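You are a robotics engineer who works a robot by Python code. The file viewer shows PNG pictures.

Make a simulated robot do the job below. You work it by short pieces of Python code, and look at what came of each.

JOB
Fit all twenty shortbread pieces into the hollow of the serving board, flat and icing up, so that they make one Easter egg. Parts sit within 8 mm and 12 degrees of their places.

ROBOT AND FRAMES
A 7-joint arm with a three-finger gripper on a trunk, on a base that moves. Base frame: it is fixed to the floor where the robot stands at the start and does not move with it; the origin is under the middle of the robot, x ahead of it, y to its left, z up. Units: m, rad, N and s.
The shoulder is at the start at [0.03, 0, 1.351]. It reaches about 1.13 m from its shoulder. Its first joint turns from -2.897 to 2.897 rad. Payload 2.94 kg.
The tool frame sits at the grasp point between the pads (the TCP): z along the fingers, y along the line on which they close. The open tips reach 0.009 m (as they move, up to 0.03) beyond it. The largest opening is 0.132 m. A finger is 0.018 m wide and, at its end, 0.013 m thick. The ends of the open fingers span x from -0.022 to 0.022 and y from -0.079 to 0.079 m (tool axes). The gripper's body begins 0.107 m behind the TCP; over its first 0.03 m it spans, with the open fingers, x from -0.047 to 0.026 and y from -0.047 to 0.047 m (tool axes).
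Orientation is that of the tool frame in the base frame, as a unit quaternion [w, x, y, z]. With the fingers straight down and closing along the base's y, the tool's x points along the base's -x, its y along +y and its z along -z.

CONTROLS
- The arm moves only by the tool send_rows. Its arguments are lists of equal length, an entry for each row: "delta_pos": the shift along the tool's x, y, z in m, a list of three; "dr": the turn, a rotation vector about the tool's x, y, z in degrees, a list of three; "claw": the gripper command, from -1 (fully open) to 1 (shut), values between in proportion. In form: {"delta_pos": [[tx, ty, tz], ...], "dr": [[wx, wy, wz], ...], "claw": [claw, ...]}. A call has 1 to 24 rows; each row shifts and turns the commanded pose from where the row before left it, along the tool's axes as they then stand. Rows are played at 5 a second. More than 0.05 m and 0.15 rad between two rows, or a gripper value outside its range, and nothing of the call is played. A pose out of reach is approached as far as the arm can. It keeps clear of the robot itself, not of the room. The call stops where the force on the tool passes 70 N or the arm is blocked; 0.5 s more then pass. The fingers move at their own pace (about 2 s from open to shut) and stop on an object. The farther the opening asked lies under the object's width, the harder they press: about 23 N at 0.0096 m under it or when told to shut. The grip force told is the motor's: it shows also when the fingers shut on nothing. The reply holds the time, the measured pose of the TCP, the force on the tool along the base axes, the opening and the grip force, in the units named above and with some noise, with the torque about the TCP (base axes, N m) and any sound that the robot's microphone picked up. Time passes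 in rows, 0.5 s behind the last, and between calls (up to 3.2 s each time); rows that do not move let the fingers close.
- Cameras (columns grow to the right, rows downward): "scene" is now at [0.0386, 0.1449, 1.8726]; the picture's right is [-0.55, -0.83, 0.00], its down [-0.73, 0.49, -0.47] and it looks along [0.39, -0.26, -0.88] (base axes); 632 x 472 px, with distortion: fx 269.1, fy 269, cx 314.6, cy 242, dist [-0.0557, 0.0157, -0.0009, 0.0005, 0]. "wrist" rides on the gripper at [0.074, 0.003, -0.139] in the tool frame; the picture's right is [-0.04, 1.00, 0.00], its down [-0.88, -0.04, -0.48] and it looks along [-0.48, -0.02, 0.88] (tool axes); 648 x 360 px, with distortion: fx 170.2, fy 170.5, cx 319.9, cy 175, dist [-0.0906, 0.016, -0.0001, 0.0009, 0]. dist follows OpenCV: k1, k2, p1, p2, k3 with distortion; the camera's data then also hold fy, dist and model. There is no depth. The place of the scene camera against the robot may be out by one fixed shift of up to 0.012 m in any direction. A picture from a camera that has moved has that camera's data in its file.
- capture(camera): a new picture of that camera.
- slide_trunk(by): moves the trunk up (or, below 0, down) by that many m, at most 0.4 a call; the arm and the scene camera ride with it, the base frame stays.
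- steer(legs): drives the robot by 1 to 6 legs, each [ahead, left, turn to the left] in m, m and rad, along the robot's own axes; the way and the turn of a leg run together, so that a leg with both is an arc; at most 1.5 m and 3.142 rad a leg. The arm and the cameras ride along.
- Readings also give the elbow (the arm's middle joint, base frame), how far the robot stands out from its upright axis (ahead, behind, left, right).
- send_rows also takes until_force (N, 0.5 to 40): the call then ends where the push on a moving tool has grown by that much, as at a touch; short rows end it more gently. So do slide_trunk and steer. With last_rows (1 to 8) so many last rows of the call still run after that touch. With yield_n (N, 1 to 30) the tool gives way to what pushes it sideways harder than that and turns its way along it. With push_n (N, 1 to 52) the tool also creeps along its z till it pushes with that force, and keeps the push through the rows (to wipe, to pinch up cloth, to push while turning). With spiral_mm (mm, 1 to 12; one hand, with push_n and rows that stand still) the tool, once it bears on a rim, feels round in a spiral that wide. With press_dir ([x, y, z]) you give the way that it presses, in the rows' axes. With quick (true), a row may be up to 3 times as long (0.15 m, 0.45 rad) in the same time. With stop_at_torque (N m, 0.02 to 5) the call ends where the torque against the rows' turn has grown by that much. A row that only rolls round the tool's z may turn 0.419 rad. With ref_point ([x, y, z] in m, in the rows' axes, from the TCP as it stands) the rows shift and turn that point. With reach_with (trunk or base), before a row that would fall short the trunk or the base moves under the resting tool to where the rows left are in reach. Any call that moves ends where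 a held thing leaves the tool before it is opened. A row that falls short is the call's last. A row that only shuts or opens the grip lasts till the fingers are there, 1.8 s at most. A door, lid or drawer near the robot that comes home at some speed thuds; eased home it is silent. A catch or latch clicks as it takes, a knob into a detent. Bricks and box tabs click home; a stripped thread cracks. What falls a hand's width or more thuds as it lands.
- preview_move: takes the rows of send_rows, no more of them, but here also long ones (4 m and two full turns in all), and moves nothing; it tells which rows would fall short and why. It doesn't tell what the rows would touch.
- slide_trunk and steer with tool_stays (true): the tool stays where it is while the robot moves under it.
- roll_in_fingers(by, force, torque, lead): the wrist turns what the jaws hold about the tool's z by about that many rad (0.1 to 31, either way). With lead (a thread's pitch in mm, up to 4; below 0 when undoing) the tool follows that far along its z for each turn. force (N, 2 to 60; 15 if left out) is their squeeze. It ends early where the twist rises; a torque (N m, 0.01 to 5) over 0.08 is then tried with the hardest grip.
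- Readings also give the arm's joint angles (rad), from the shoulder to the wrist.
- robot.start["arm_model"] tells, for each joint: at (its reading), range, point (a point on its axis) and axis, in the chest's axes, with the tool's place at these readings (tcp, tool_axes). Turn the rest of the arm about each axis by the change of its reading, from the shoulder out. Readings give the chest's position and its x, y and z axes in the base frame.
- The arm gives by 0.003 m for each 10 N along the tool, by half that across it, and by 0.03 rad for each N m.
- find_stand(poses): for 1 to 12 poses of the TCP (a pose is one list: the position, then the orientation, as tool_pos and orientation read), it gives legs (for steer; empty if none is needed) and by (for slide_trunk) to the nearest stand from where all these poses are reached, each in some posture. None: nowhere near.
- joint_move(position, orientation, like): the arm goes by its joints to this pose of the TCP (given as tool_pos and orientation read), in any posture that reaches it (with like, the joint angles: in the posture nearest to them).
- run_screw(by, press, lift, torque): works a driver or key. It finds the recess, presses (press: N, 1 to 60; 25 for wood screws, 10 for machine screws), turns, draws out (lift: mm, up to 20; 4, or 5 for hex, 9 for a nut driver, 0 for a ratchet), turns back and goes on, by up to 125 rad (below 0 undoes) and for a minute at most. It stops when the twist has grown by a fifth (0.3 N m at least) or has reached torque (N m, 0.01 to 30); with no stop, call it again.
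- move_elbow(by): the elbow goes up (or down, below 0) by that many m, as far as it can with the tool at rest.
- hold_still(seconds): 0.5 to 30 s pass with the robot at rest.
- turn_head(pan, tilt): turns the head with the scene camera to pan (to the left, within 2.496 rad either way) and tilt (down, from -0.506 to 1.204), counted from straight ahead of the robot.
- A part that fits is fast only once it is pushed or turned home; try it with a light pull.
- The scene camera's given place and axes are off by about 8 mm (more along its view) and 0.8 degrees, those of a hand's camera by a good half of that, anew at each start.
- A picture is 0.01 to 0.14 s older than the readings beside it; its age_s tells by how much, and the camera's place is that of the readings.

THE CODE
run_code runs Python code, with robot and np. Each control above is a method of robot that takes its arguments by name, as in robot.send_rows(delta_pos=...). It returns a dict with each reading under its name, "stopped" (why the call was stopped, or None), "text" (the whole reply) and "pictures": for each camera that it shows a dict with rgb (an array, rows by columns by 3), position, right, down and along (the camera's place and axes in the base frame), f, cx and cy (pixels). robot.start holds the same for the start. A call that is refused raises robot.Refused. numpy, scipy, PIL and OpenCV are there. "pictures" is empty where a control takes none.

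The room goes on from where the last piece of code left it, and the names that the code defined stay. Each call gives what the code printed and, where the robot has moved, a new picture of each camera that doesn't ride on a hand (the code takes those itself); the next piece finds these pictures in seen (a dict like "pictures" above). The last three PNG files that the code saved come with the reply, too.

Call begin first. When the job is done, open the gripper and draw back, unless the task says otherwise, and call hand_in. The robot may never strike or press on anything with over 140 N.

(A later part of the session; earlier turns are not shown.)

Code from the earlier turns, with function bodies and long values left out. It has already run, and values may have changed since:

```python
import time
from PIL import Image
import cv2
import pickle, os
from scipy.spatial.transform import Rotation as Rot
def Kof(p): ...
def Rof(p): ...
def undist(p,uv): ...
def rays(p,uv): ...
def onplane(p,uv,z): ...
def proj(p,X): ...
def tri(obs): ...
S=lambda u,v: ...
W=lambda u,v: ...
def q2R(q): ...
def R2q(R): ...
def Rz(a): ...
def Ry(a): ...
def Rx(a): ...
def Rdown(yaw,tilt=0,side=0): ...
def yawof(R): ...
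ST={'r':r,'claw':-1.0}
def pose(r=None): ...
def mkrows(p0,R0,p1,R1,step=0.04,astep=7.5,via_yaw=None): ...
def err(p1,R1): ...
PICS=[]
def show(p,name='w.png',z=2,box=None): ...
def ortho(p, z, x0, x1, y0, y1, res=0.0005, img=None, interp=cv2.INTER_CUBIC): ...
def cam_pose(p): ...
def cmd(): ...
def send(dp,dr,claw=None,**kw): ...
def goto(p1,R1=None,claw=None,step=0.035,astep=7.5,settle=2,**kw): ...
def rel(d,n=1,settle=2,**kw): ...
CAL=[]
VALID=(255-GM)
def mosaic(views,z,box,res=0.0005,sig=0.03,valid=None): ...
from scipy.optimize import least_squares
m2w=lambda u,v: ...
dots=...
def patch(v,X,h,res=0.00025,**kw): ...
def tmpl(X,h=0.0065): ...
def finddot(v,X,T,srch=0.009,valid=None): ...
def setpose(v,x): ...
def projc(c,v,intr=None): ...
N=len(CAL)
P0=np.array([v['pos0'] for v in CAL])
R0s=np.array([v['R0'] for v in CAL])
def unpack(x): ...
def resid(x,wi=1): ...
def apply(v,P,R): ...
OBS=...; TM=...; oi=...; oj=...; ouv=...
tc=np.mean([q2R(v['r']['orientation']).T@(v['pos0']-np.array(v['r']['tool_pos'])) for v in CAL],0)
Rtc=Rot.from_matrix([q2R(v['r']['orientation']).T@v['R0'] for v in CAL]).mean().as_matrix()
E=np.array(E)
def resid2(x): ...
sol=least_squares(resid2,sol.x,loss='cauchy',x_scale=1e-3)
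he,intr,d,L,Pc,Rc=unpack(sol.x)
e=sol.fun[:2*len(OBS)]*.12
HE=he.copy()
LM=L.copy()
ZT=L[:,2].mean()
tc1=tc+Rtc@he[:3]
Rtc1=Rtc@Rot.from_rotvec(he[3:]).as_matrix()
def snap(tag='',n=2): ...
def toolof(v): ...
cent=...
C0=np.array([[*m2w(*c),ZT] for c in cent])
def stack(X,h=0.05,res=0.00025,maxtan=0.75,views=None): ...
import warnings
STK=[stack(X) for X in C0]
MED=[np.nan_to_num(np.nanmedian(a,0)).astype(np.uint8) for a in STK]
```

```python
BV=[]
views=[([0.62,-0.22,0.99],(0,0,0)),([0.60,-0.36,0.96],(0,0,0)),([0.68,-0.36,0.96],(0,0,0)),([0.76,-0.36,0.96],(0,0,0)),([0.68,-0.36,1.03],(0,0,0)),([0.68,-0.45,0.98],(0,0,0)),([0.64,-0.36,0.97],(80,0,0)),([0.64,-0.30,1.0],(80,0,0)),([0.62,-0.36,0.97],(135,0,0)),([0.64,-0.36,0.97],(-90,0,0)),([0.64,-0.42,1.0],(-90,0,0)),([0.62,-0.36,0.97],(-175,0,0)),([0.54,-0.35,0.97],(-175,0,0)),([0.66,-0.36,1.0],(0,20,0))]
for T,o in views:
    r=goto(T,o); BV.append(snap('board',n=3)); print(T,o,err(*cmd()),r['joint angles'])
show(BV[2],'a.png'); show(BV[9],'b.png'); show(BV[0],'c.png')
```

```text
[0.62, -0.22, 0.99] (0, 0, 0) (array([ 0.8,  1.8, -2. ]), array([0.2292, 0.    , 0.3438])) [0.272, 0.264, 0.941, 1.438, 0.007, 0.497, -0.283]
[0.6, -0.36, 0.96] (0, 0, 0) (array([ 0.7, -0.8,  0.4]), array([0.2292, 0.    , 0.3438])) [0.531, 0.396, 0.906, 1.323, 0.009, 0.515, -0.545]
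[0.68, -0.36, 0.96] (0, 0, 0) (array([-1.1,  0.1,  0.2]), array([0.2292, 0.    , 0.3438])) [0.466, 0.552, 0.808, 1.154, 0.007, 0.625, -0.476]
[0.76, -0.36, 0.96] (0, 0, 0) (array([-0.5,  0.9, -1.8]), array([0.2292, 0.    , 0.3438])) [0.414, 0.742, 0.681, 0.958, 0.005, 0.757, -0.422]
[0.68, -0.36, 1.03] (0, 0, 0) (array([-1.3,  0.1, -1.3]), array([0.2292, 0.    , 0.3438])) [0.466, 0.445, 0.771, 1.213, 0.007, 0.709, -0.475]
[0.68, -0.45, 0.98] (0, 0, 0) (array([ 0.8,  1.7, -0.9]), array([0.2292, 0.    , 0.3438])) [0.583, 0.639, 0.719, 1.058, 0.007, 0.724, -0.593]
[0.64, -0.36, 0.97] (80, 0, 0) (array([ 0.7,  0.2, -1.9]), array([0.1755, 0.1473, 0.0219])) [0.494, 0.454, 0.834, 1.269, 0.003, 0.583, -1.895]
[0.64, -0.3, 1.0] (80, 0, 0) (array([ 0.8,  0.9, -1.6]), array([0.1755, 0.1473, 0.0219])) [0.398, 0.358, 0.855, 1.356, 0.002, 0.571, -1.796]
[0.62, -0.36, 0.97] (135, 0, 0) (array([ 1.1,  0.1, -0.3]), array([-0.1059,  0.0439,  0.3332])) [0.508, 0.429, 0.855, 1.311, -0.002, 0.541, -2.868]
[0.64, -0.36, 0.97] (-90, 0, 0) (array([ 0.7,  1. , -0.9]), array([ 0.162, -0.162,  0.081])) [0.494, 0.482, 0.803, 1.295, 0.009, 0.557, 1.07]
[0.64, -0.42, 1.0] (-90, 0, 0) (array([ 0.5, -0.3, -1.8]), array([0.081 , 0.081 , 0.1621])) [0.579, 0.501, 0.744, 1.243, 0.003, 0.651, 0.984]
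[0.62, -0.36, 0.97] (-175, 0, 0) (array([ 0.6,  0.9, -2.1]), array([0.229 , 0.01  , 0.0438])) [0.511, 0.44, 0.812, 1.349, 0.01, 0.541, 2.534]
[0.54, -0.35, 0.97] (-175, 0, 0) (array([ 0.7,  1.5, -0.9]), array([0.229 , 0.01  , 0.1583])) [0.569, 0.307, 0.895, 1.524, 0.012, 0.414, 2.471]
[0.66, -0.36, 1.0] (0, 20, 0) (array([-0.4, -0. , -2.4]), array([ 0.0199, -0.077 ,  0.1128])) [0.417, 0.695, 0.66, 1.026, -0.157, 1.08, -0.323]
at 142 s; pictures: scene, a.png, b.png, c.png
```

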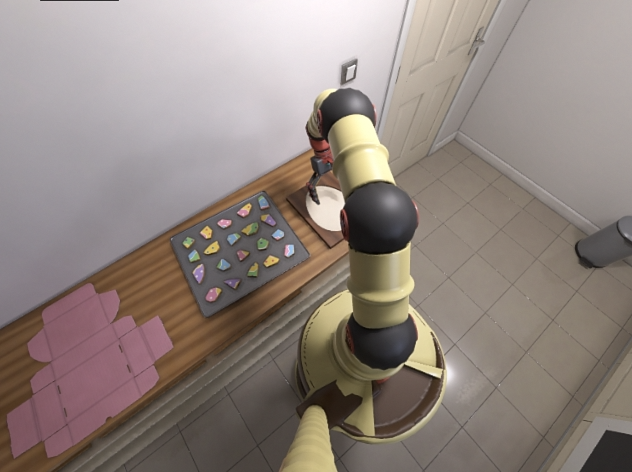

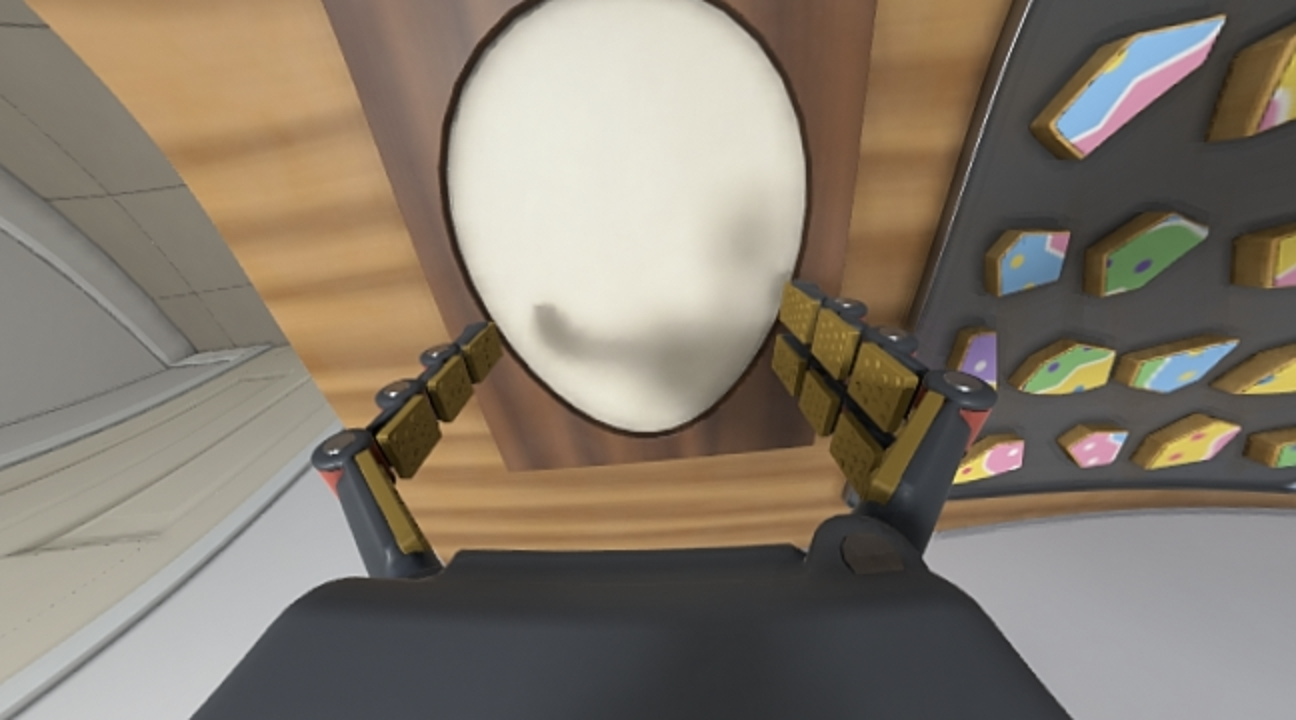

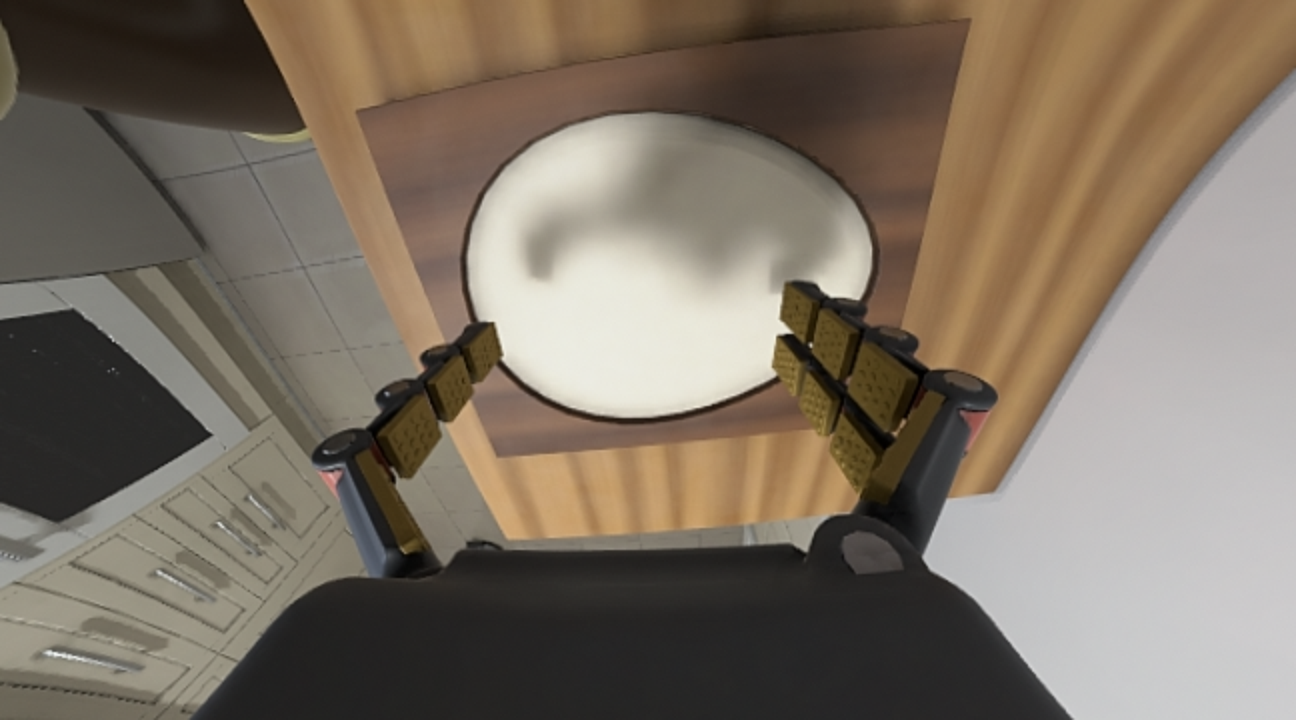

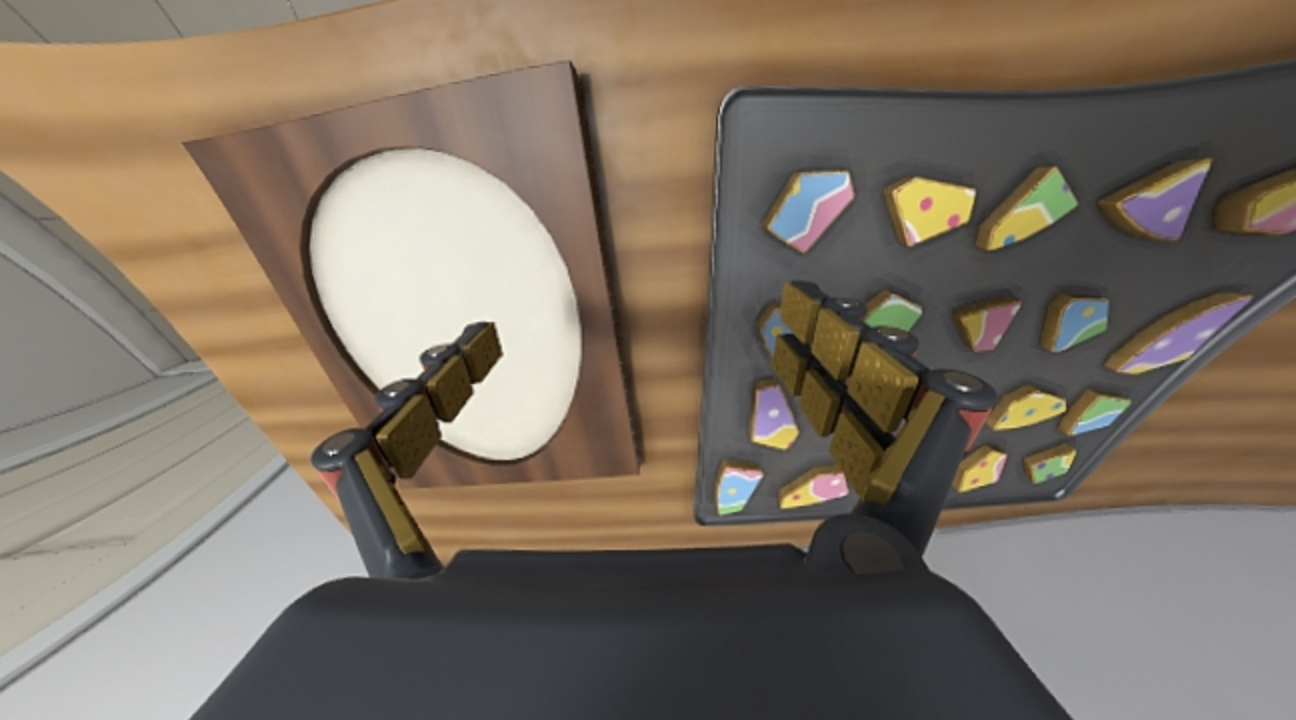

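```python
pickle.dump(PICS,open('pics.pkl','wb'))
for a,b in [((571,61),(357,110)),((184,143),None),((639,473),(970,18))]:
    if b: print(tri([(BV[0],W(*a)),(BV[9],W(*b))]))
print(onplane(BV[0],[W(571,61),W(184,143),W(639,473)],0.905))
print(onplane(BV[9],[W(357,110),W(970,18),W(496,457)],0.905))
BB=(0.46,0.84,-0.52,-0.2)
Image.fromarray(np.hstack([ortho(BV[k],0.905,*BB) for k in (4,9,13)])).save('a.png')
```

```text
(array([ 0.4974, -0.2482,  0.9039]), [np.float64(1.2149410396572504), np.float64(1.1220019346457346)])
(array([ 0.8076, -0.2246,  0.9011]), [np.float64(0.007944615015468818), np.float64(0.025614757740618672)])
[[ 0.4984 -0.2471  0.905 ]
 [ 0.5169 -0.4914  0.905 ]
 [ 0.8031 -0.2244  0.905 ]]
[[ 0.4973 -0.2493  0.905 ]
 [ 0.8044 -0.2258  0.905 ]
 [ 0.5142 -0.4951  0.905 ]]
at 142 s; pictures: a.png
```

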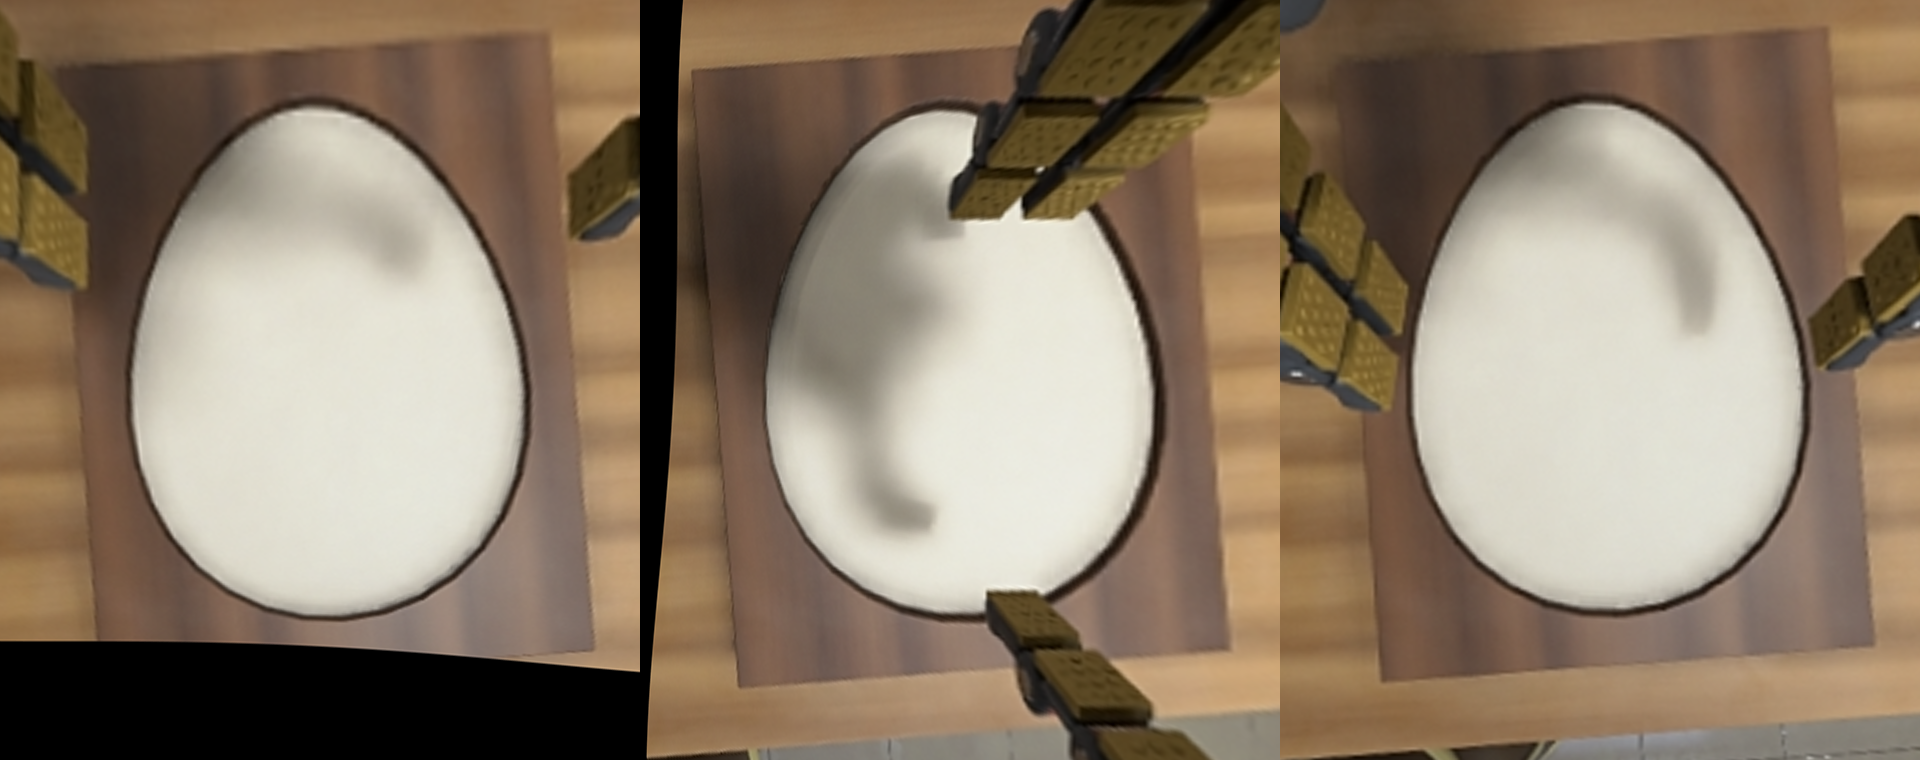

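```python
from scipy.ndimage import map_coordinates, gaussian_filter1d
def sample(v,X,img=None):
    uv=proj(v,X.reshape(-1,3)).astype(np.float32).reshape(X.shape[0],-1,2)
    im=v['rgb'].astype(np.float32) if img is None else img
    return cv2.remap(im,uv[...,0],uv[...,1],cv2.INTER_CUBIC if img is None else cv2.INTER_LINEAR)
def edgefind(v,X,Nn,rng,sign,chan=(.3,.5,.2),ming=8,valid=None):
    # X (n,3), Nn (n,3): strongest step (sign) along the normal
    t=np.arange(-rng-0.002,rng+0.00201,0.0002); Q=X[:,None,:]+t[None,:,None]*Nn[:,None,:]
    I=sample(v,Q)@np.array(chan); ok=sample(v,Q,v.get('valid',VALID) if valid is None else valid).min(1)>250
    c=(X-v['position'])@Rof(v); ok&=(c[:,2]>0.03)&(np.hypot(c[:,0],c[:,1])<2.0*c[:,2])
    G=sign*gaussian_filter1d(I,2.5,axis=1,order=1)*5; G[:,:10]=-1e3;G[:,-10:]=-1e3
    k=G.argmax(1); n=np.arange(len(X)); g=G[n,k]; ok&=(g>ming)&(k>10)&(k<len(t)-11)
    a,b,c_=G[n,k-1],g,G[n,np.minimum(k+1,len(t)-1)]; off=np.where(ok,0.5*(a-c_)/(a-2*b+c_-1e-9),0)
    tt=t[k]+off*0.0002
    return ok,X+tt[:,None]*Nn,g
NF=8
def eggr(b,phi): 
    r=b['f'][0]+0*phi
    for k in range(1,NF+1): r=r+b['f'][k]*np.cos(k*phi)
    return r+b['g'][0]*np.sin(phi)
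def b2w(b,xy):
    c,s_=np.cos(b['th']),np.sin(b['th']); xy=np.asarray(xy); return np.stack([b['c'][0]+c*xy[...,0]-s_*xy[...,1],b['c'][1]+s_*xy[...,0]+c*xy[...,1]],-1)
def w2b(b,X):
    c,s_=np.cos(b['th']),np.sin(b['th']); X=np.asarray(X); dx=X[...,0]-b['c'][0];dy=X[...,1]-b['c'][1]; return np.stack([c*dx+s_*dy,-s_*dx+c*dy],-1)
def eggpts(b,n=180):
    ph=np.arange(n)*2*np.pi/n; r=eggr(b,ph); P=np.c_[r*np.cos(ph),r*np.sin(ph)]
    t=np.roll(P,-1,0)-np.roll(P,1,0); Nn=np.c_[t[:,1],-t[:,0]]; Nn/=np.linalg.norm(Nn,axis=1)[:,None]; return P,Nn
def bvec(b): return np.r_[b['c'],b['th'],b['hl'],b['hw'],b['zt'],b['zf'],b['f'],b['g']]
def bdict(x): return dict(c=x[:2],th=x[2],hl=x[3],hw=x[4],zt=x[5],zf=x[6],f=x[7:8+NF],g=x[8+NF:9+NF])
BD=dict(c=np.array([0.661,-0.360]),th=0.076,hl=0.155,hw=0.124,zt=0.902,zf=0.897,f=np.r_[0.1125,0,0.0145,0.003,np.zeros(NF-3)],g=np.zeros(1))
def board_obs(v,b,rng,egg=True,eggok=None):
    out=[]; cam=w2b(b,v['position']); c,s_=np.cos(b['th']),np.sin(b['th']); rot=lambda n:np.c_[c*n[:,0]-s_*n[:,1],s_*n[:,0]+c*n[:,1],np.zeros(len(n))]
    for k,(ax,sg) in enumerate([(0,1),(0,-1),(1,1),(1,-1)]):
        h=[b['hl'],b['hw']]
        if cam[ax]*sg>h[ax]-0.005: continue
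        tt=np.arange(-h[1-ax]+0.006,h[1-ax]-0.005,0.004); P=np.zeros((len(tt),2));P[:,ax]=sg*h[ax];P[:,1-ax]=tt; n=np.zeros_like(P);n[:,ax]=sg
        ok,X,g=edgefind(v,np.c_[b2w(b,P),np.full(len(P),b['zt'])],rot(n),rng,1,chan=(.6,.6,-.2),ming=4)
        for uv in proj(v,X[ok]) if ok.any() else []: out.append((k,*undist(v,uv)[0]))
    if egg:
        P,n=eggpts(b); vis=((cam-P)*n).sum(1)<0
        z=np.where(vis,b['zf'],b['zt'])
        ok,X,g=edgefind(v,np.c_[b2w(b,P),z],rot(n),rng,-1,ming=20)
        if eggok is not None: ok&=eggok(P)
        for uv,vv in zip(proj(v,X[ok]) if ok.any() else [],vis[ok]): out.append((4 if vv else 5,*undist(v,uv)[0]))
    return np.array(out).reshape(-1,3)
def board_res(o,P,R,b,bias=0):
    d=np.c_[o[:,1:],np.ones(len(o))]@R.T; k=o[:,0].astype(int); z=np.where(k==4,b['zf'],b['zt'])
    t=(z-P[2])/d[:,2]; X=P+d*t[:,None]; q=w2b(b,X); dist=np.linalg.norm(X-P,axis=1)
    e=np.select([k==0,k==1,k==2,k==3],[q[:,0]-b['hl'],-q[:,0]-b['hl'],q[:,1]-b['hw'],-q[:,1]-b['hw']],np.hypot(q[:,0],q[:,1])-eggr(b,np.arctan2(q[:,1],q[:,0])))
    return e/(dist/170*dist/abs(z-P[2]))   # about px
def nompose(v): return v['pos0']+v['R0']@HE[:3],v['R0']@Rot.from_rotvec(HE[3:]).as_matrix()
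xb=np.r_[bvec(BD),np.zeros(6*len(BV))]; nb=len(bvec(BD))
for rng in (0.008,0.003,0.002):
    BO=[board_obs(v,BD,rng) for v in BV]
    def f(x):
        b=bdict(x); out=[]
        for i,v in enumerate(BV):
            dd=x[nb+6*i:nb+6*i+6]; P,R=nompose(v)
            out+= [board_res(BO[i],P+dd[:3],Rot.from_rotvec(dd[3:]).as_matrix()@R,b)/0.3,dd[:3]/0.0007,dd[3:]/0.0013]
        return np.concatenate(out)
    so=least_squares(f,xb,loss='soft_l1',x_scale=1e-3); xb=so.x; BD=bdict(xb)
    for i,v in enumerate(BV):
        dd=xb[nb+6*i:nb+6*i+6]; P,R=nompose(v); apply(v,P+dd[:3],Rot.from_rotvec(dd[3:]).as_matrix()@R)
    print(np.median(abs(so.fun))*.3,BD)
print(xb[nb:].reshape(-1,6)*1000)
for i,v in enumerate(BV):
    e=board_res(BO[i],v['position'],Rof(v),BD); print(i,[(k,round(np.median(e[BO[i][:,0]==k]),2)) for k in range(6) if (BO[i][:,0]==k).any()])
```

```text
0.10101526065820925 {'c': array([ 0.6618, -0.3622]), 'th': np.float64(0.07448038503103772), 'hl': np.float64(0.1581878126392817), 'hw': np.float64(0.12616828759610133), 'zt': np.float64(0.9006790795613149), 'zf': np.float64(0.8946124798772186), 'f': array([ 0.1143, -0.0057,  0.0155,  0.0039,  0.0016,  0.0012,  0.0004,  0.0002,  0.0001]), 'g': array([-0.0002])}
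0.10021314732159826 {'c': array([ 0.6617, -0.3622]), 'th': np.float64(0.07447805626840724), 'hl': np.float64(0.15818161015343524), 'hw': np.float64(0.12615920515784232), 'zt': np.float64(0.9006680264670376), 'zf': np.float64(0.8945020154261759), 'f': array([ 0.1143, -0.0057,  0.0156,  0.0039,  0.0016,  0.0012,  0.0004,  0.0002,  0.0001]), 'g': array([-0.0002])}
0.1007396495150318 {'c': array([ 0.6617, -0.3622]), 'th': np.float64(0.0745231249141044), 'hl': np.float64(0.15818858017964244), 'hw': np.float64(0.12617276012280013), 'zt': np.float64(0.9006466569230361), 'zf': np.float64(0.8944655903204065), 'f': array([ 0.1143, -0.0056,  0.0156,  0.0039,  0.0016,  0.0012,  0.0004,  0.0003,  0.0001]), 'g': array([-0.0002])}
[[-1.4716 -1.4529  1.3246  2.3462 -0.8558 -1.0175]
 [-0.0492  0.9514 -0.4254  2.4975  1.0528  0.5029]
 [ 0.1192 -1.0169  0.1663  0.3039  1.3523 -0.2747]
 [ 0.0801  0.3528 -1.1039  0.7694 -1.1648  0.404 ]
 [ 0.2685  0.2089 -0.4296  0.1865 -0.6987  0.9355]
 [-0.4101  0.2317  0.1177  0.0144 -0.6419 -0.4822]
 [-0.0101 -0.5789 -0.2526  2.2074  0.1861  0.1291]
 [-0.3661  1.2129  0.1878  0.8414  0.036   0.3324]
 [ 0.3948 -0.0101 -0.0499 -0.2096  0.5973 -0.3097]
 [ 2.6845 -0.5199 -0.3844 -0.4642  2.2199 -3.0732]
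 [ 0.4036  0.2576  0.3897  0.9149 -0.094   0.5452]
 [ 0.1906 -0.3269  0.9896 -0.2719  0.2949  1.1184]
 [-0.0424  0.3836  0.0897  1.3928  1.1939 -0.1963]
 [-1.1003 -0.1078 -0.1363  1.444   0.3785 -0.2581]]
0 [(0, np.float64(0.0)), (1, np.float64(-0.01)), (3, np.float64(0.09)), (4, np.float64(-0.09)), (5, np.float64(0.03))]
1 [(0, np.float64(0.11)), (1, np.float64(0.02)), (2, np.float64(-0.06)), (3, np.float64(-0.04)), (4, np.float64(-0.03))]
2 [(0, np.float64(0.06)), (2, np.float64(-0.08)), (3, np.float64(-0.02)), (4, np.float64(0.01))]
3 [(0, np.float64(-0.12)), (2, np.float64(-0.02)), (3, np.float64(0.02)), (4, np.float64(0.03))]
4 [(0, np.float64(-0.09)), (1, np.float64(-0.05)), (2, np.float64(0.01)), (3, np.float64(-0.03)), (4, np.float64(0.03))]
5 [(0, np.float64(-0.02)), (2, np.float64(0.01)), (3, np.float64(-0.04)), (4, np.float64(-0.02))]
6 [(0, np.float64(0.07)), (1, np.float64(0.05)), (2, np.float64(-0.01)), (3, np.float64(-0.07)), (4, np.float64(-0.02))]
7 [(0, np.float64(-0.01)), (1, np.float64(-0.0)), (2, np.float64(-0.16)), (3, np.float64(-0.05)), (4, np.float64(0.03))]
8 [(0, np.float64(0.01)), (1, np.float64(-0.02)), (2, np.float64(0.02)), (3, np.float64(-0.0)), (4, np.float64(-0.0))]
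9 [(0, np.float64(0.0)), (1, np.float64(-0.05)), (2, np.float64(0.07)), (3, np.float64(0.01)), (4, np.float64(-0.04))]
10 [(0, np.float64(0.0)), (1, np.float64(0.02)), (3, np.float64(-0.04)), (4, np.float64(-0.01))]
11 [(1, np.float64(-0.03)), (2, np.float64(-0.04)), (3, np.float64(0.01)), (4, np.float64(0.0))]
12 [(1, np.float64(0.03)), (2, np.float64(0.02)), (3, np.float64(0.02)), (4, np.float64(-0.03))]
13 [(0, np.float64(-0.01)), (1, np.float64(-0.02)), (2, np.float64(-0.06)), (3, np.float64(-0.03)), (4, np.float64(0.04))]
at 142 s; pictures: none, as the robot has not moved
```

```python
HV={0:([(97,146),(216,79),(297,199),(138,282)],None),
1:([(494,120),(657,62),(688,194),(614,309),(537,284)],None),
2:([(896,102),(993,87),(1122,199),(1069,267),(935,264),(890,120)],None),
3:([(1247,153),(1531,78),(1533,152),(1413,281),(1309,281)],0),
4:([(1758,52),(1855,17),(1855,320),(1710,287),(1701,267)],1),
5:([(121,524),(264,474),(263,680),(114,646)],1),
6:([(444,575),(718,495),(702,630),(622,679),(480,629)],0),
7:([(904,540),(956,487),(1089,519),(1122,613),(919,684)],None),
8:([(1240,526),(1543,520),(1511,617),(1427,681),(1292,649)],0),
9:([(1727,437),(1857,485),(1867,719),(1792,731),(1686,520),(1703,457)],2),
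10:([(104,911),(230,844),(304,860),(122,1139)],2),
11:([(482,950),(608,867),(635,873),(688,1032),(672,1067),(548,1059)],None),
12:([(932,881),(1001,877),(1104,1003),(913,1056)],2),
13:([(1341,900),(1432,872),(1500,992),(1405,1088),(1298,1043),(1289,1026)],None),
14:([(1697,937),(1851,888),(1897,992),(1863,1057),(1732,1061)],None),
15:([(184,1279),(272,1300),(328,1369),(326,1395),(176,1479),(106,1460),(69,1406),(75,1366)],None),
16:([(488,1279),(728,1388),(582,1480)],0),
17:([(874,1390),(1089,1267),(1099,1324),(991,1481)],0),
18:([(1274,1348),(1430,1279),(1516,1418),(1463,1454),(1285,1428)],None),
19:([(1788,1272),(1902,1337),(1831,1471),(1708,1473),(1682,1416)],None)}
def mv2w(i,uv):
    uv=np.array(uv,float); u=uv[:,0]-400*(i%5); v=uv[:,1]-400*(i//5)
    return np.c_[C0[i,0]+0.05-(v+.5)*0.00025,C0[i,1]+0.05-(u+.5)*0.00025]
V0={i:mv2w(i,HV[i][0]) for i in range(20)}   # clockwise seen from above
good=[v for k,v in enumerate(CAL) if k not in (25,26)]
def profiles(X,n,hidden=True,t=np.arange(-0.005,0.00501,0.0001)):
    out=[]
    for v in good:
        c=v['position']-X; dn=c[:2]@n[:2]
        if np.hypot(c[0],c[1])>0.8*c[2] or c[2]>0.26: continue
        if hidden and dn>0.0: continue
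        Q=(X+t[:,None]*n)[None]
        if sample(v,Q,VALID).min()<250: continue
        out.append(sample(v,Q)[0])
    return np.array(out)
import matplotlib; matplotlib.use('Agg'); import matplotlib.pyplot as plt
fig,ax=plt.subplots(3,4,figsize=(16,10))
t=np.arange(-0.005,0.00501,0.0001)
for a,(i,e) in zip(ax.ravel(),[(7,0),(7,2),(7,4),(13,1),(13,2),(13,5),(12,1),(12,3),(18,0),(18,3),(11,2),(11,4)]):
    A=V0[i][e];B=V0[i][(e+1)%len(V0[i])]; d_=(B-A)/np.linalg.norm(B-A); n=np.array([-d_[1],d_[0],0])
    pr=np.concatenate([profiles(np.r_[A+(B-A)*s_,ZT],n) for s_ in np.linspace(.3,.7,7)]).mean(0)
    for c,k in zip('rgb',range(3)): a.plot(t*1000,pr[:,k],c)
    a.set_title(str((i,e))); a.grid()
plt.savefig('a.png',dpi=80); plt.close()
```

```text
Traceback (most recent call last):
  File "code19", line 37, in <module>
    import matplotlib; matplotlib.use('Agg'); import matplotlib.pyplot as plt
    ^^^^^^^^^^^^^^^^^
ModuleNotFoundError: No module named 'matplotlib'
at 142 s; pictures: none, as the robot has not moved
```

```python
t=np.arange(-0.005,0.00501,0.0001); tiles=[]
for (i,e) in [(7,0),(7,2),(7,4),(13,1),(13,2),(13,5),(12,1),(12,3),(18,0),(18,3),(11,2),(11,4)]:
    A=V0[i][e];B=V0[i][(e+1)%len(V0[i])]; d_=(B-A)/np.linalg.norm(B-A); n=np.array([-d_[1],d_[0],0])
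    pr=np.concatenate([profiles(np.r_[A+(B-A)*s_,ZT],n).reshape(-1,len(t),3) for s_ in np.linspace(.3,.7,7)]).mean(0)
    im=np.full((260,404,3),255,np.uint8)
    for k in range(11): cv2.line(im,(k*40,0),(k*40,259),(200,200,200) if k!=5 else (0,0,0),1)
    for k,c in enumerate([(255,0,0),(0,160,0),(0,0,255)]): cv2.polylines(im,[np.c_[np.arange(len(t))*4,258-pr[:,k]].astype(np.int32)],False,c,1,cv2.LINE_AA)
    cv2.putText(im,str((i,e)),(300,20),0,.6,(0,0,0)); tiles.append(im)
Image.fromarray(np.vstack([np.hstack(tiles[4*k:4*k+4]) for k in range(3)])).save('a.png')
```

```text
at 142 s; pictures: a.png
```

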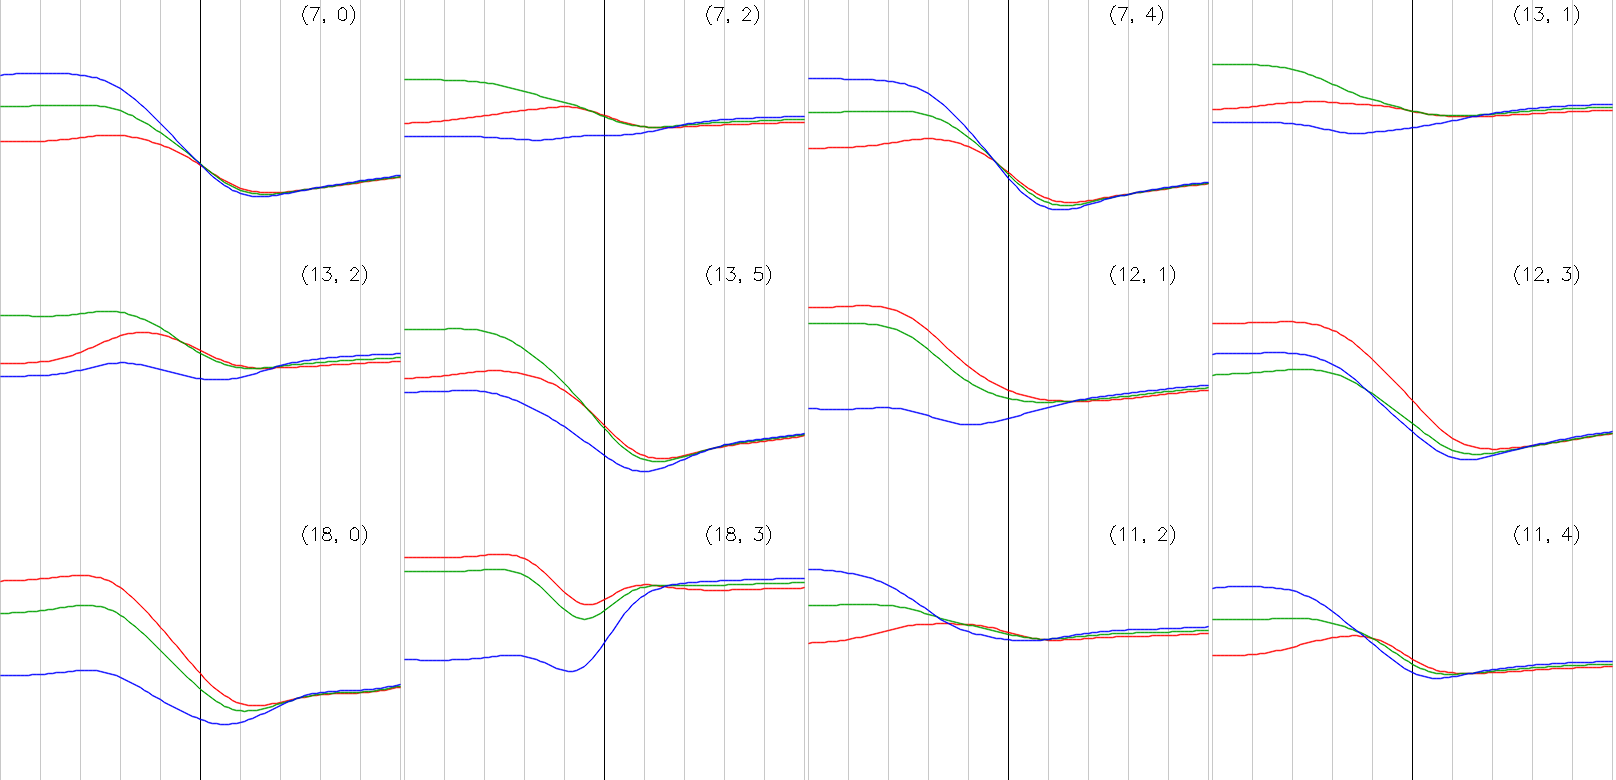

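```python
def texsample(i,xy):
    u=(C0[i,1]+0.05-xy[:,1])/0.00025-.5; v=(C0[i,0]+0.05-xy[:,0])/0.00025-.5
    return np.stack([map_coordinates(MED[i][...,k].astype(float),[v,u],order=1) for k in range(3)],-1)
ED={}
for i in range(20):
    Vv=V0[i]
    for e in range(len(Vv)):
        if e==HV[i][1]: continue
        A=Vv[e];B=Vv[(e+1)%len(Vv)]; Ln=np.linalg.norm(B-A); d_=(B-A)/Ln; n=np.array([-d_[1],d_[0]])
        s_=np.linspace(.12,.88,20); col=texsample(i,A+s_[:,None]*(B-A)-n*0.0025); col=col/col.sum(1)[:,None]
        ED[i,e]=(Ln,col)
cand=[]
ks=list(ED)
for a in ks:
    for b in ks:
        if a[0]<b[0]:
            dl=abs(ED[a][0]-ED[b][0])*1000; dc=np.linalg.norm(ED[a][1]-ED[b][1][::-1],axis=1).mean()*100
            cand.append((dl*0.6+dc,a,b,round(ED[a][0]*1000,1),round(ED[b][0]*1000,1),round(dc,1)))
cand.sort()
for a in ks:
    cs=[c for c in cand if a in c[1:3]][:3]
    print(a,round(ED[a][0]*1000,1),[((c[1] if c[2]==a else c[2]),round(float(c[0]),1)) for c in cs])
```

```text
(0, 0) 34.1 [((17, 3), 4.9), ((13, 5), 6.4), ((5, 2), 7.9)]
(0, 1) 36.2 [((13, 5), 2.4), ((5, 2), 3.6), ((11, 0), 3.8)]
(0, 2) 44.8 [((17, 2), 7.8), ((18, 3), 8.1), ((3, 2), 8.4)]
(0, 3) 35.5 [((6, 3), 4.1), ((9, 0), 5.4), ((1, 1), 5.8)]
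(1, 0) 43.3 [((3, 2), 4.6), ((18, 3), 4.6), ((18, 0), 5.5)]
(1, 1) 33.9 [((8, 4), 1.4), ((9, 0), 2.2), ((6, 3), 5.7)]
(1, 2) 34.2 [((9, 0), 3.2), ((8, 4), 3.5), ((10, 0), 5.8)]
(1, 3) 20.2 [((15, 1), 3.0), ((18, 4), 3.1), ((3, 1), 4.2)]
(1, 4) 42.4 [((2, 1), 0.6), ((19, 4), 2.9), ((12, 3), 4.6)]
(2, 0) 24.5 [((15, 0), 2.5), ((3, 3), 3.9), ((15, 4), 4.5)]
(2, 1) 42.7 [((1, 4), 0.6), ((19, 4), 2.5), ((12, 3), 4.2)]
(2, 2) 21.6 [((15, 0), 2.7), ((3, 3), 3.5), ((12, 0), 4.5)]
(2, 3) 33.5 [((14, 3), 3.0), ((7, 1), 7.3), ((15, 7), 8.1)]
(2, 4) 37.7 [((19, 0), 7.5), ((14, 4), 7.7), ((11, 2), 8.0)]
(2, 5) 4.7 [((4, 3), 2.8), ((15, 6), 4.7), ((13, 4), 7.9)]
(3, 1) 18.5 [((6, 4), 2.8), ((18, 4), 3.4), ((17, 1), 3.5)]
(3, 2) 44.0 [((12, 1), 3.5), ((18, 3), 4.4), ((1, 0), 4.6)]
(3, 3) 26.0 [((2, 2), 3.5), ((2, 0), 3.9), ((15, 0), 4.0)]
(3, 4) 35.6 [((15, 7), 1.6), ((4, 2), 3.2), ((1, 4), 4.8)]
(4, 0) 25.8 [((8, 1), 2.0), ((7, 2), 3.4), ((8, 2), 3.8)]
(4, 2) 37.2 [((3, 4), 3.2), ((15, 7), 4.8), ((1, 4), 5.9)]
(4, 3) 5.5 [((2, 5), 2.8), ((15, 6), 6.4), ((13, 4), 7.8)]
(4, 4) 55.6 [((7, 3), 7.3), ((16, 2), 8.5), ((9, 1), 9.8)]
(5, 0) 37.9 [((7, 4), 4.3), ((11, 2), 7.2), ((19, 1), 7.7)]
(5, 2) 38.2 [((11, 0), 3.4), ((17, 3), 3.5), ((0, 1), 3.6)]
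(5, 3) 30.6 [((11, 5), 2.2), ((7, 1), 4.7), ((11, 4), 6.6)]
(6, 1) 34.0 [((9, 0), 5.6), ((1, 2), 5.9), ((10, 0), 6.0)]
(6, 2) 23.5 [((15, 1), 3.8), ((18, 4), 4.3), ((3, 1), 6.1)]
(6, 3) 37.6 [((0, 3), 4.1), ((9, 0), 5.3), ((1, 1), 5.7)]
(6, 4) 16.2 [((18, 2), 2.8), ((17, 1), 2.8), ((3, 1), 2.8)]
(7, 0) 18.6 [((14, 2), 1.5), ((14, 1), 7.6), ((19, 2), 8.3)]
(7, 1) 34.2 [((5, 3), 4.7), ((19, 0), 5.8), ((19, 2), 6.8)]
(7, 2) 24.9 [((8, 1), 1.5), ((8, 2), 1.7), ((4, 0), 3.4)]
(7, 3) 53.8 [((4, 4), 7.3), ((9, 3), 12.1), ((16, 2), 12.3)]
(7, 4) 36.2 [((19, 2), 4.2), ((5, 0), 4.3), ((11, 4), 4.6)]
(8, 1) 25.5 [((7, 2), 1.5), ((4, 0), 2.0), ((13, 0), 5.1)]
(8, 2) 26.4 [((7, 2), 1.7), ((4, 0), 3.8), ((13, 0), 6.1)]
(8, 3) 34.7 [((13, 1), 2.7), ((13, 2), 2.8), ((13, 5), 3.9)]
(8, 4) 33.4 [((1, 1), 1.4), ((9, 0), 2.5), ((1, 2), 3.5)]
(9, 0) 34.6 [((1, 1), 2.2), ((8, 4), 2.5), ((1, 2), 3.2)]
(9, 1) 58.6 [((10, 3), 3.5), ((16, 2), 5.0), ((4, 4), 9.8)]
(9, 3) 59.0 [((10, 3), 6.2), ((16, 2), 6.9), ((4, 4), 12.0)]
(9, 4) 16.3 [((6, 4), 4.5), ((18, 2), 5.0), ((17, 1), 5.3)]
(9, 5) 7.8 [((15, 2), 6.0), ((17, 1), 9.1), ((4, 3), 10.3)]
(10, 0) 35.7 [((1, 2), 5.8), ((6, 1), 6.0), ((9, 0), 6.2)]
(10, 1) 18.9 [((15, 1), 4.7), ((18, 4), 6.1), ((3, 1), 6.3)]
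(10, 3) 57.2 [((16, 2), 2.4), ((9, 1), 3.5), ((9, 3), 6.2)]
(11, 0) 37.7 [((5, 2), 3.4), ((0, 1), 3.8), ((13, 5), 4.5)]
(11, 1) 6.9 [((14, 2), 8.8), ((13, 4), 9.1), ((7, 0), 9.9)]
(11, 2) 41.9 [((14, 0), 4.5), ((7, 4), 6.7), ((19, 1), 6.8)]
(11, 3) 9.6 [((13, 4), 6.4), ((19, 3), 9.3), ((15, 6), 9.8)]
(11, 4) 31.1 [((19, 2), 1.0), ((14, 1), 2.0), ((7, 4), 4.6)]
(11, 5) 31.9 [((5, 3), 2.2), ((19, 0), 6.5), ((19, 2), 6.6)]
(12, 0) 17.3 [((15, 4), 1.8), ((15, 5), 2.2), ((15, 0), 4.0)]
(12, 1) 40.7 [((3, 2), 3.5), ((18, 3), 5.7), ((18, 0), 6.3)]
(12, 3) 44.0 [((19, 4), 3.6), ((2, 1), 4.2), ((1, 4), 4.6)]
(13, 0) 23.8 [((7, 2), 5.1), ((8, 1), 5.1), ((8, 2), 6.1)]
(13, 1) 34.5 [((8, 3), 2.7), ((0, 1), 4.3), ((11, 0), 5.6)]
(13, 2) 33.8 [((8, 3), 2.8), ((0, 1), 5.3), ((11, 0), 6.9)]
(13, 3) 29.0 [((14, 1), 7.5), ((14, 4), 8.2), ((11, 4), 8.5)]
(13, 4) 4.8 [((11, 3), 6.4), ((4, 3), 7.8), ((2, 5), 7.9)]
(13, 5) 34.1 [((0, 1), 2.4), ((8, 3), 3.9), ((11, 0), 4.5)]
(14, 0) 40.4 [((11, 2), 4.5), ((7, 4), 8.0), ((2, 4), 8.2)]
(14, 1) 28.4 [((11, 4), 2.0), ((19, 2), 2.3), ((7, 4), 6.3)]
(14, 2) 18.3 [((7, 0), 1.5), ((19, 2), 7.9), ((11, 4), 8.4)]
(14, 3) 32.8 [((19, 0), 0.9), ((2, 3), 3.0), ((11, 4), 7.2)]
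(14, 4) 32.2 [((7, 1), 7.0), ((11, 5), 7.1), ((11, 4), 7.3)]
(15, 0) 22.6 [((2, 0), 2.5), ((2, 2), 2.7), ((3, 3), 4.0)]
(15, 1) 22.2 [((1, 3), 3.0), ((6, 2), 3.8), ((10, 1), 4.7)]
(15, 2) 6.5 [((9, 5), 6.0), ((17, 1), 6.2), ((6, 4), 7.4)]
(15, 3) 43.0 [((18, 1), 5.7), ((12, 1), 6.7), ((16, 1), 6.9)]
(15, 4) 18.1 [((12, 0), 1.8), ((2, 0), 4.5), ((2, 2), 5.2)]
(15, 5) 16.4 [((12, 0), 2.2), ((19, 3), 5.1), ((2, 0), 5.9)]
(15, 6) 10.1 [((2, 5), 4.7), ((12, 0), 5.9), ((4, 3), 6.4)]
(15, 7) 34.9 [((3, 4), 1.6), ((4, 2), 4.8), ((1, 4), 5.3)]
(16, 1) 43.1 [((3, 2), 5.5), ((15, 3), 6.9), ((18, 3), 7.1)]
(16, 2) 55.5 [((10, 3), 2.4), ((9, 1), 5.0), ((9, 3), 6.9)]
(17, 1) 14.5 [((18, 2), 2.5), ((6, 4), 2.8), ((3, 1), 3.5)]
(17, 2) 47.6 [((0, 2), 7.8), ((18, 3), 9.8), ((5, 2), 10.5)]
(17, 3) 37.1 [((5, 2), 3.5), ((0, 1), 4.8), ((0, 0), 4.9)]
(18, 0) 42.6 [((3, 2), 5.2), ((1, 0), 5.5), ((12, 1), 6.3)]
(18, 1) 40.9 [((15, 3), 5.7), ((3, 2), 6.6), ((12, 1), 8.8)]
(18, 2) 16.0 [((17, 1), 2.5), ((6, 4), 2.8), ((3, 1), 4.0)]
(18, 3) 45.0 [((3, 2), 4.4), ((1, 0), 4.6), ((12, 1), 5.7)]
(18, 4) 20.2 [((1, 3), 3.1), ((3, 1), 3.4), ((6, 2), 4.3)]
(19, 0) 32.8 [((14, 3), 0.9), ((7, 1), 5.8), ((11, 5), 6.5)]
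(19, 1) 37.9 [((7, 4), 6.5), ((11, 2), 6.8), ((5, 0), 7.7)]
(19, 2) 30.8 [((11, 4), 1.0), ((14, 1), 2.3), ((7, 4), 4.2)]
(19, 3) 15.7 [((12, 0), 4.8), ((15, 5), 5.1), ((15, 4), 5.8)]
(19, 4) 44.7 [((2, 1), 2.5), ((1, 4), 2.9), ((12, 3), 3.6)]
at 142 s; pictures: none, as the robot has not moved
```

```python
def rot2(a): c,s_=np.cos(a),np.sin(a); return np.array([[c,-s_],[s_,c]])
def xf(T,P): return np.asarray(P)@rot2(T[2]).T+T[:2]
VL={i:V0[i]-C0[i,:2] for i in range(20)}
COST={}
for c in cand: COST[c[1],c[2]]=COST[c[2],c[1]]=abs(c[3]-c[4])*0.3+c[5]
def edge(T,i,e): Vv=VL[i]; return xf(T,Vv[[e,(e+1)%len(Vv)]])
def attach(Ta,a,b,g=0.002):
    A=edge(Ta,*a); Bq=edge(np.zeros(3),*b); da=A[1]-A[0]; db=Bq[0]-Bq[1]
    th=np.arctan2(da[1],da[0])-np.arctan2(db[1],db[0]); n=np.array([-da[1],da[0]])/np.linalg.norm(da)
    return np.r_[A.mean(0)+n*g-rot2(th)@Bq.mean(0),th]
def ovl(P,Q): return cv2.intersectConvexConvex((P*1000).astype(np.float32),(Q*1000).astype(np.float32))[0]
def evalp(st,j,T):
    P=xf(T,VL[j]); sc=0; ms=[]
    for i,Ti in st.items():
        if np.hypot(*(Ti[:2]-T[:2]))>0.095: continue
        Q=xf(Ti,VL[i]); o=ovl(P,Q)
        if o>70: return None
        sc-=o*0.1
        for e in range(len(P)):
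            if (j,e) not in ED: continue
            for f_ in range(len(Q)):
                if (i,f_) not in ED: continue
                d1=np.linalg.norm(P[e]-Q[(f_+1)%len(Q)]); d2=np.linalg.norm(P[(e+1)%len(P)]-Q[f_])
                if d1<0.0075 and d2<0.0075 and (P[(e+1)%len(P)]-P[e])@(Q[(f_+1)%len(Q)]-Q[f_])<0:
                    sc+=(9-COST[(j,e),(i,f_)])*min(1,ED[j,e][0]/0.025); ms.append(((j,e),(i,f_)))
    return sc,ms
t0=time.time()
beam=[(0,{14:np.zeros(3)},[])]
for depth in range(19):
    nb_={}
    for sc,st,ms in beam:
        used={m for mm in ms for m in mm}
        op=[k for k in ED if k[0] in st and k not in used and ED[k][0]>0.015]
        op.sort(key=lambda k:(list(st).index(k[0]),-ED[k][0]))
        for a in op[:2]:
            for b in ED:
                if b[0] in st or abs(ED[a][0]-ED[b][0])>0.007 or COST[a,b]>10: continue
                T=attach(st[a[0]],a,b); ev=evalp(st,b[0],T)
                if ev is None: continue
                key=frozenset(frozenset(m) for m in ms+ev[1]); st2=dict(st); st2[b[0]]=T
                if key not in nb_ or nb_[key][0]<sc+ev[0]: nb_[key]=(sc+ev[0],st2,ms+ev[1])
    if not nb_: break
    beam=sorted(nb_.values(),key=lambda z:-z[0])[:40]
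print(depth,time.time()-t0,[round(b[0],1) for b in beam[:5]],len(beam[0][1]))
def render(st,box=(-0.16,0.16,-0.16,0.16),res=0.00025,polys=None,extra=None,bg=255):
    x0,x1,y0,y1=box; xs=x1-(np.arange(int(round((x1-x0)/res)))+.5)*res; ys=y1-(np.arange(int(round((y1-y0)/res)))+.5)*res
    X,Y=np.meshgrid(xs,ys,indexing='ij'); im=np.full(X.shape+(3,),bg,np.uint8)
    topx=lambda P:np.c_[(y1-P[:,1])/res-.5,(x1-P[:,0])/res-.5]
    for i,T in st.items():
        q=(np.stack([X,Y],-1)-T[:2])@rot2(T[2])
        tx=cv2.remap(MED[i],((0.05-q[...,1])/0.00025-.5).astype(np.float32),((0.05-q[...,0])/0.00025-.5).astype(np.float32),cv2.INTER_LINEAR)
        m=np.zeros(X.shape,np.uint8); cv2.fillPoly(m,[(topx(xf(T,(polys or VL)[i]))*16).astype(np.int32)],1,shift=4); im[m>0]=tx[m>0]
    for i,T in st.items(): cv2.putText(im,str(i),tuple((topx(T[None,:2])[0]+[-15,10]).astype(int)),0,.9,(0,0,0),2)
    for P,c in extra or []: cv2.polylines(im,[(topx(P)*16).astype(np.int32)],True,c,1,cv2.LINE_AA,shift=4)
    return im
st=beam[0][1]; cm=np.mean([T[:2] for T in st.values()],0)
Image.fromarray(render(st,(cm[0]-.15,cm[0]+.15,cm[1]-.15,cm[1]+.15))).save('a.png'); print(beam[0][2])
```

```text
18 6.782434463500977 [np.float64(148.0), np.float64(147.2), np.float64(145.8), np.float64(145.0), np.float64(140.3)] 20
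[((2, 3), (14, 3)), ((15, 7), (14, 4)), ((15, 0), (2, 2)), ((11, 2), (14, 0)), ((11, 3), (15, 6)), ((7, 0), (14, 2)), ((7, 4), (2, 4)), ((1, 4), (2, 1)), ((1, 3), (15, 1)), ((3, 3), (2, 0)), ((3, 2), (1, 0)), ((18, 1), (15, 3)), ((12, 0), (15, 4)), ((12, 1), (18, 0)), ((19, 3), (15, 5)), ((19, 2), (11, 4)), ((19, 4), (12, 3)), ((0, 1), (11, 0)), ((13, 3), (14, 1)), ((13, 4), (11, 1)), ((13, 2), (7, 1)), ((13, 5), (0, 0)), ((4, 3), (2, 5)), ((4, 4), (7, 3)), ((4, 2), (3, 4)), ((8, 2), (7, 2)), ((8, 3), (13, 1)), ((8, 1), (4, 0)), ((9, 5), (15, 2)), ((9, 0), (1, 2)), ((9, 4), (18, 2)), ((10, 0), (1, 1)), ((10, 1), (3, 1)), ((10, 3), (9, 1)), ((16, 1), (18, 3)), ((16, 2), (9, 3)), ((6, 2), (18, 4)), ((17, 3), (19, 1)), ((5, 0), (19, 0))]
at 142 s; pictures: a.png
```

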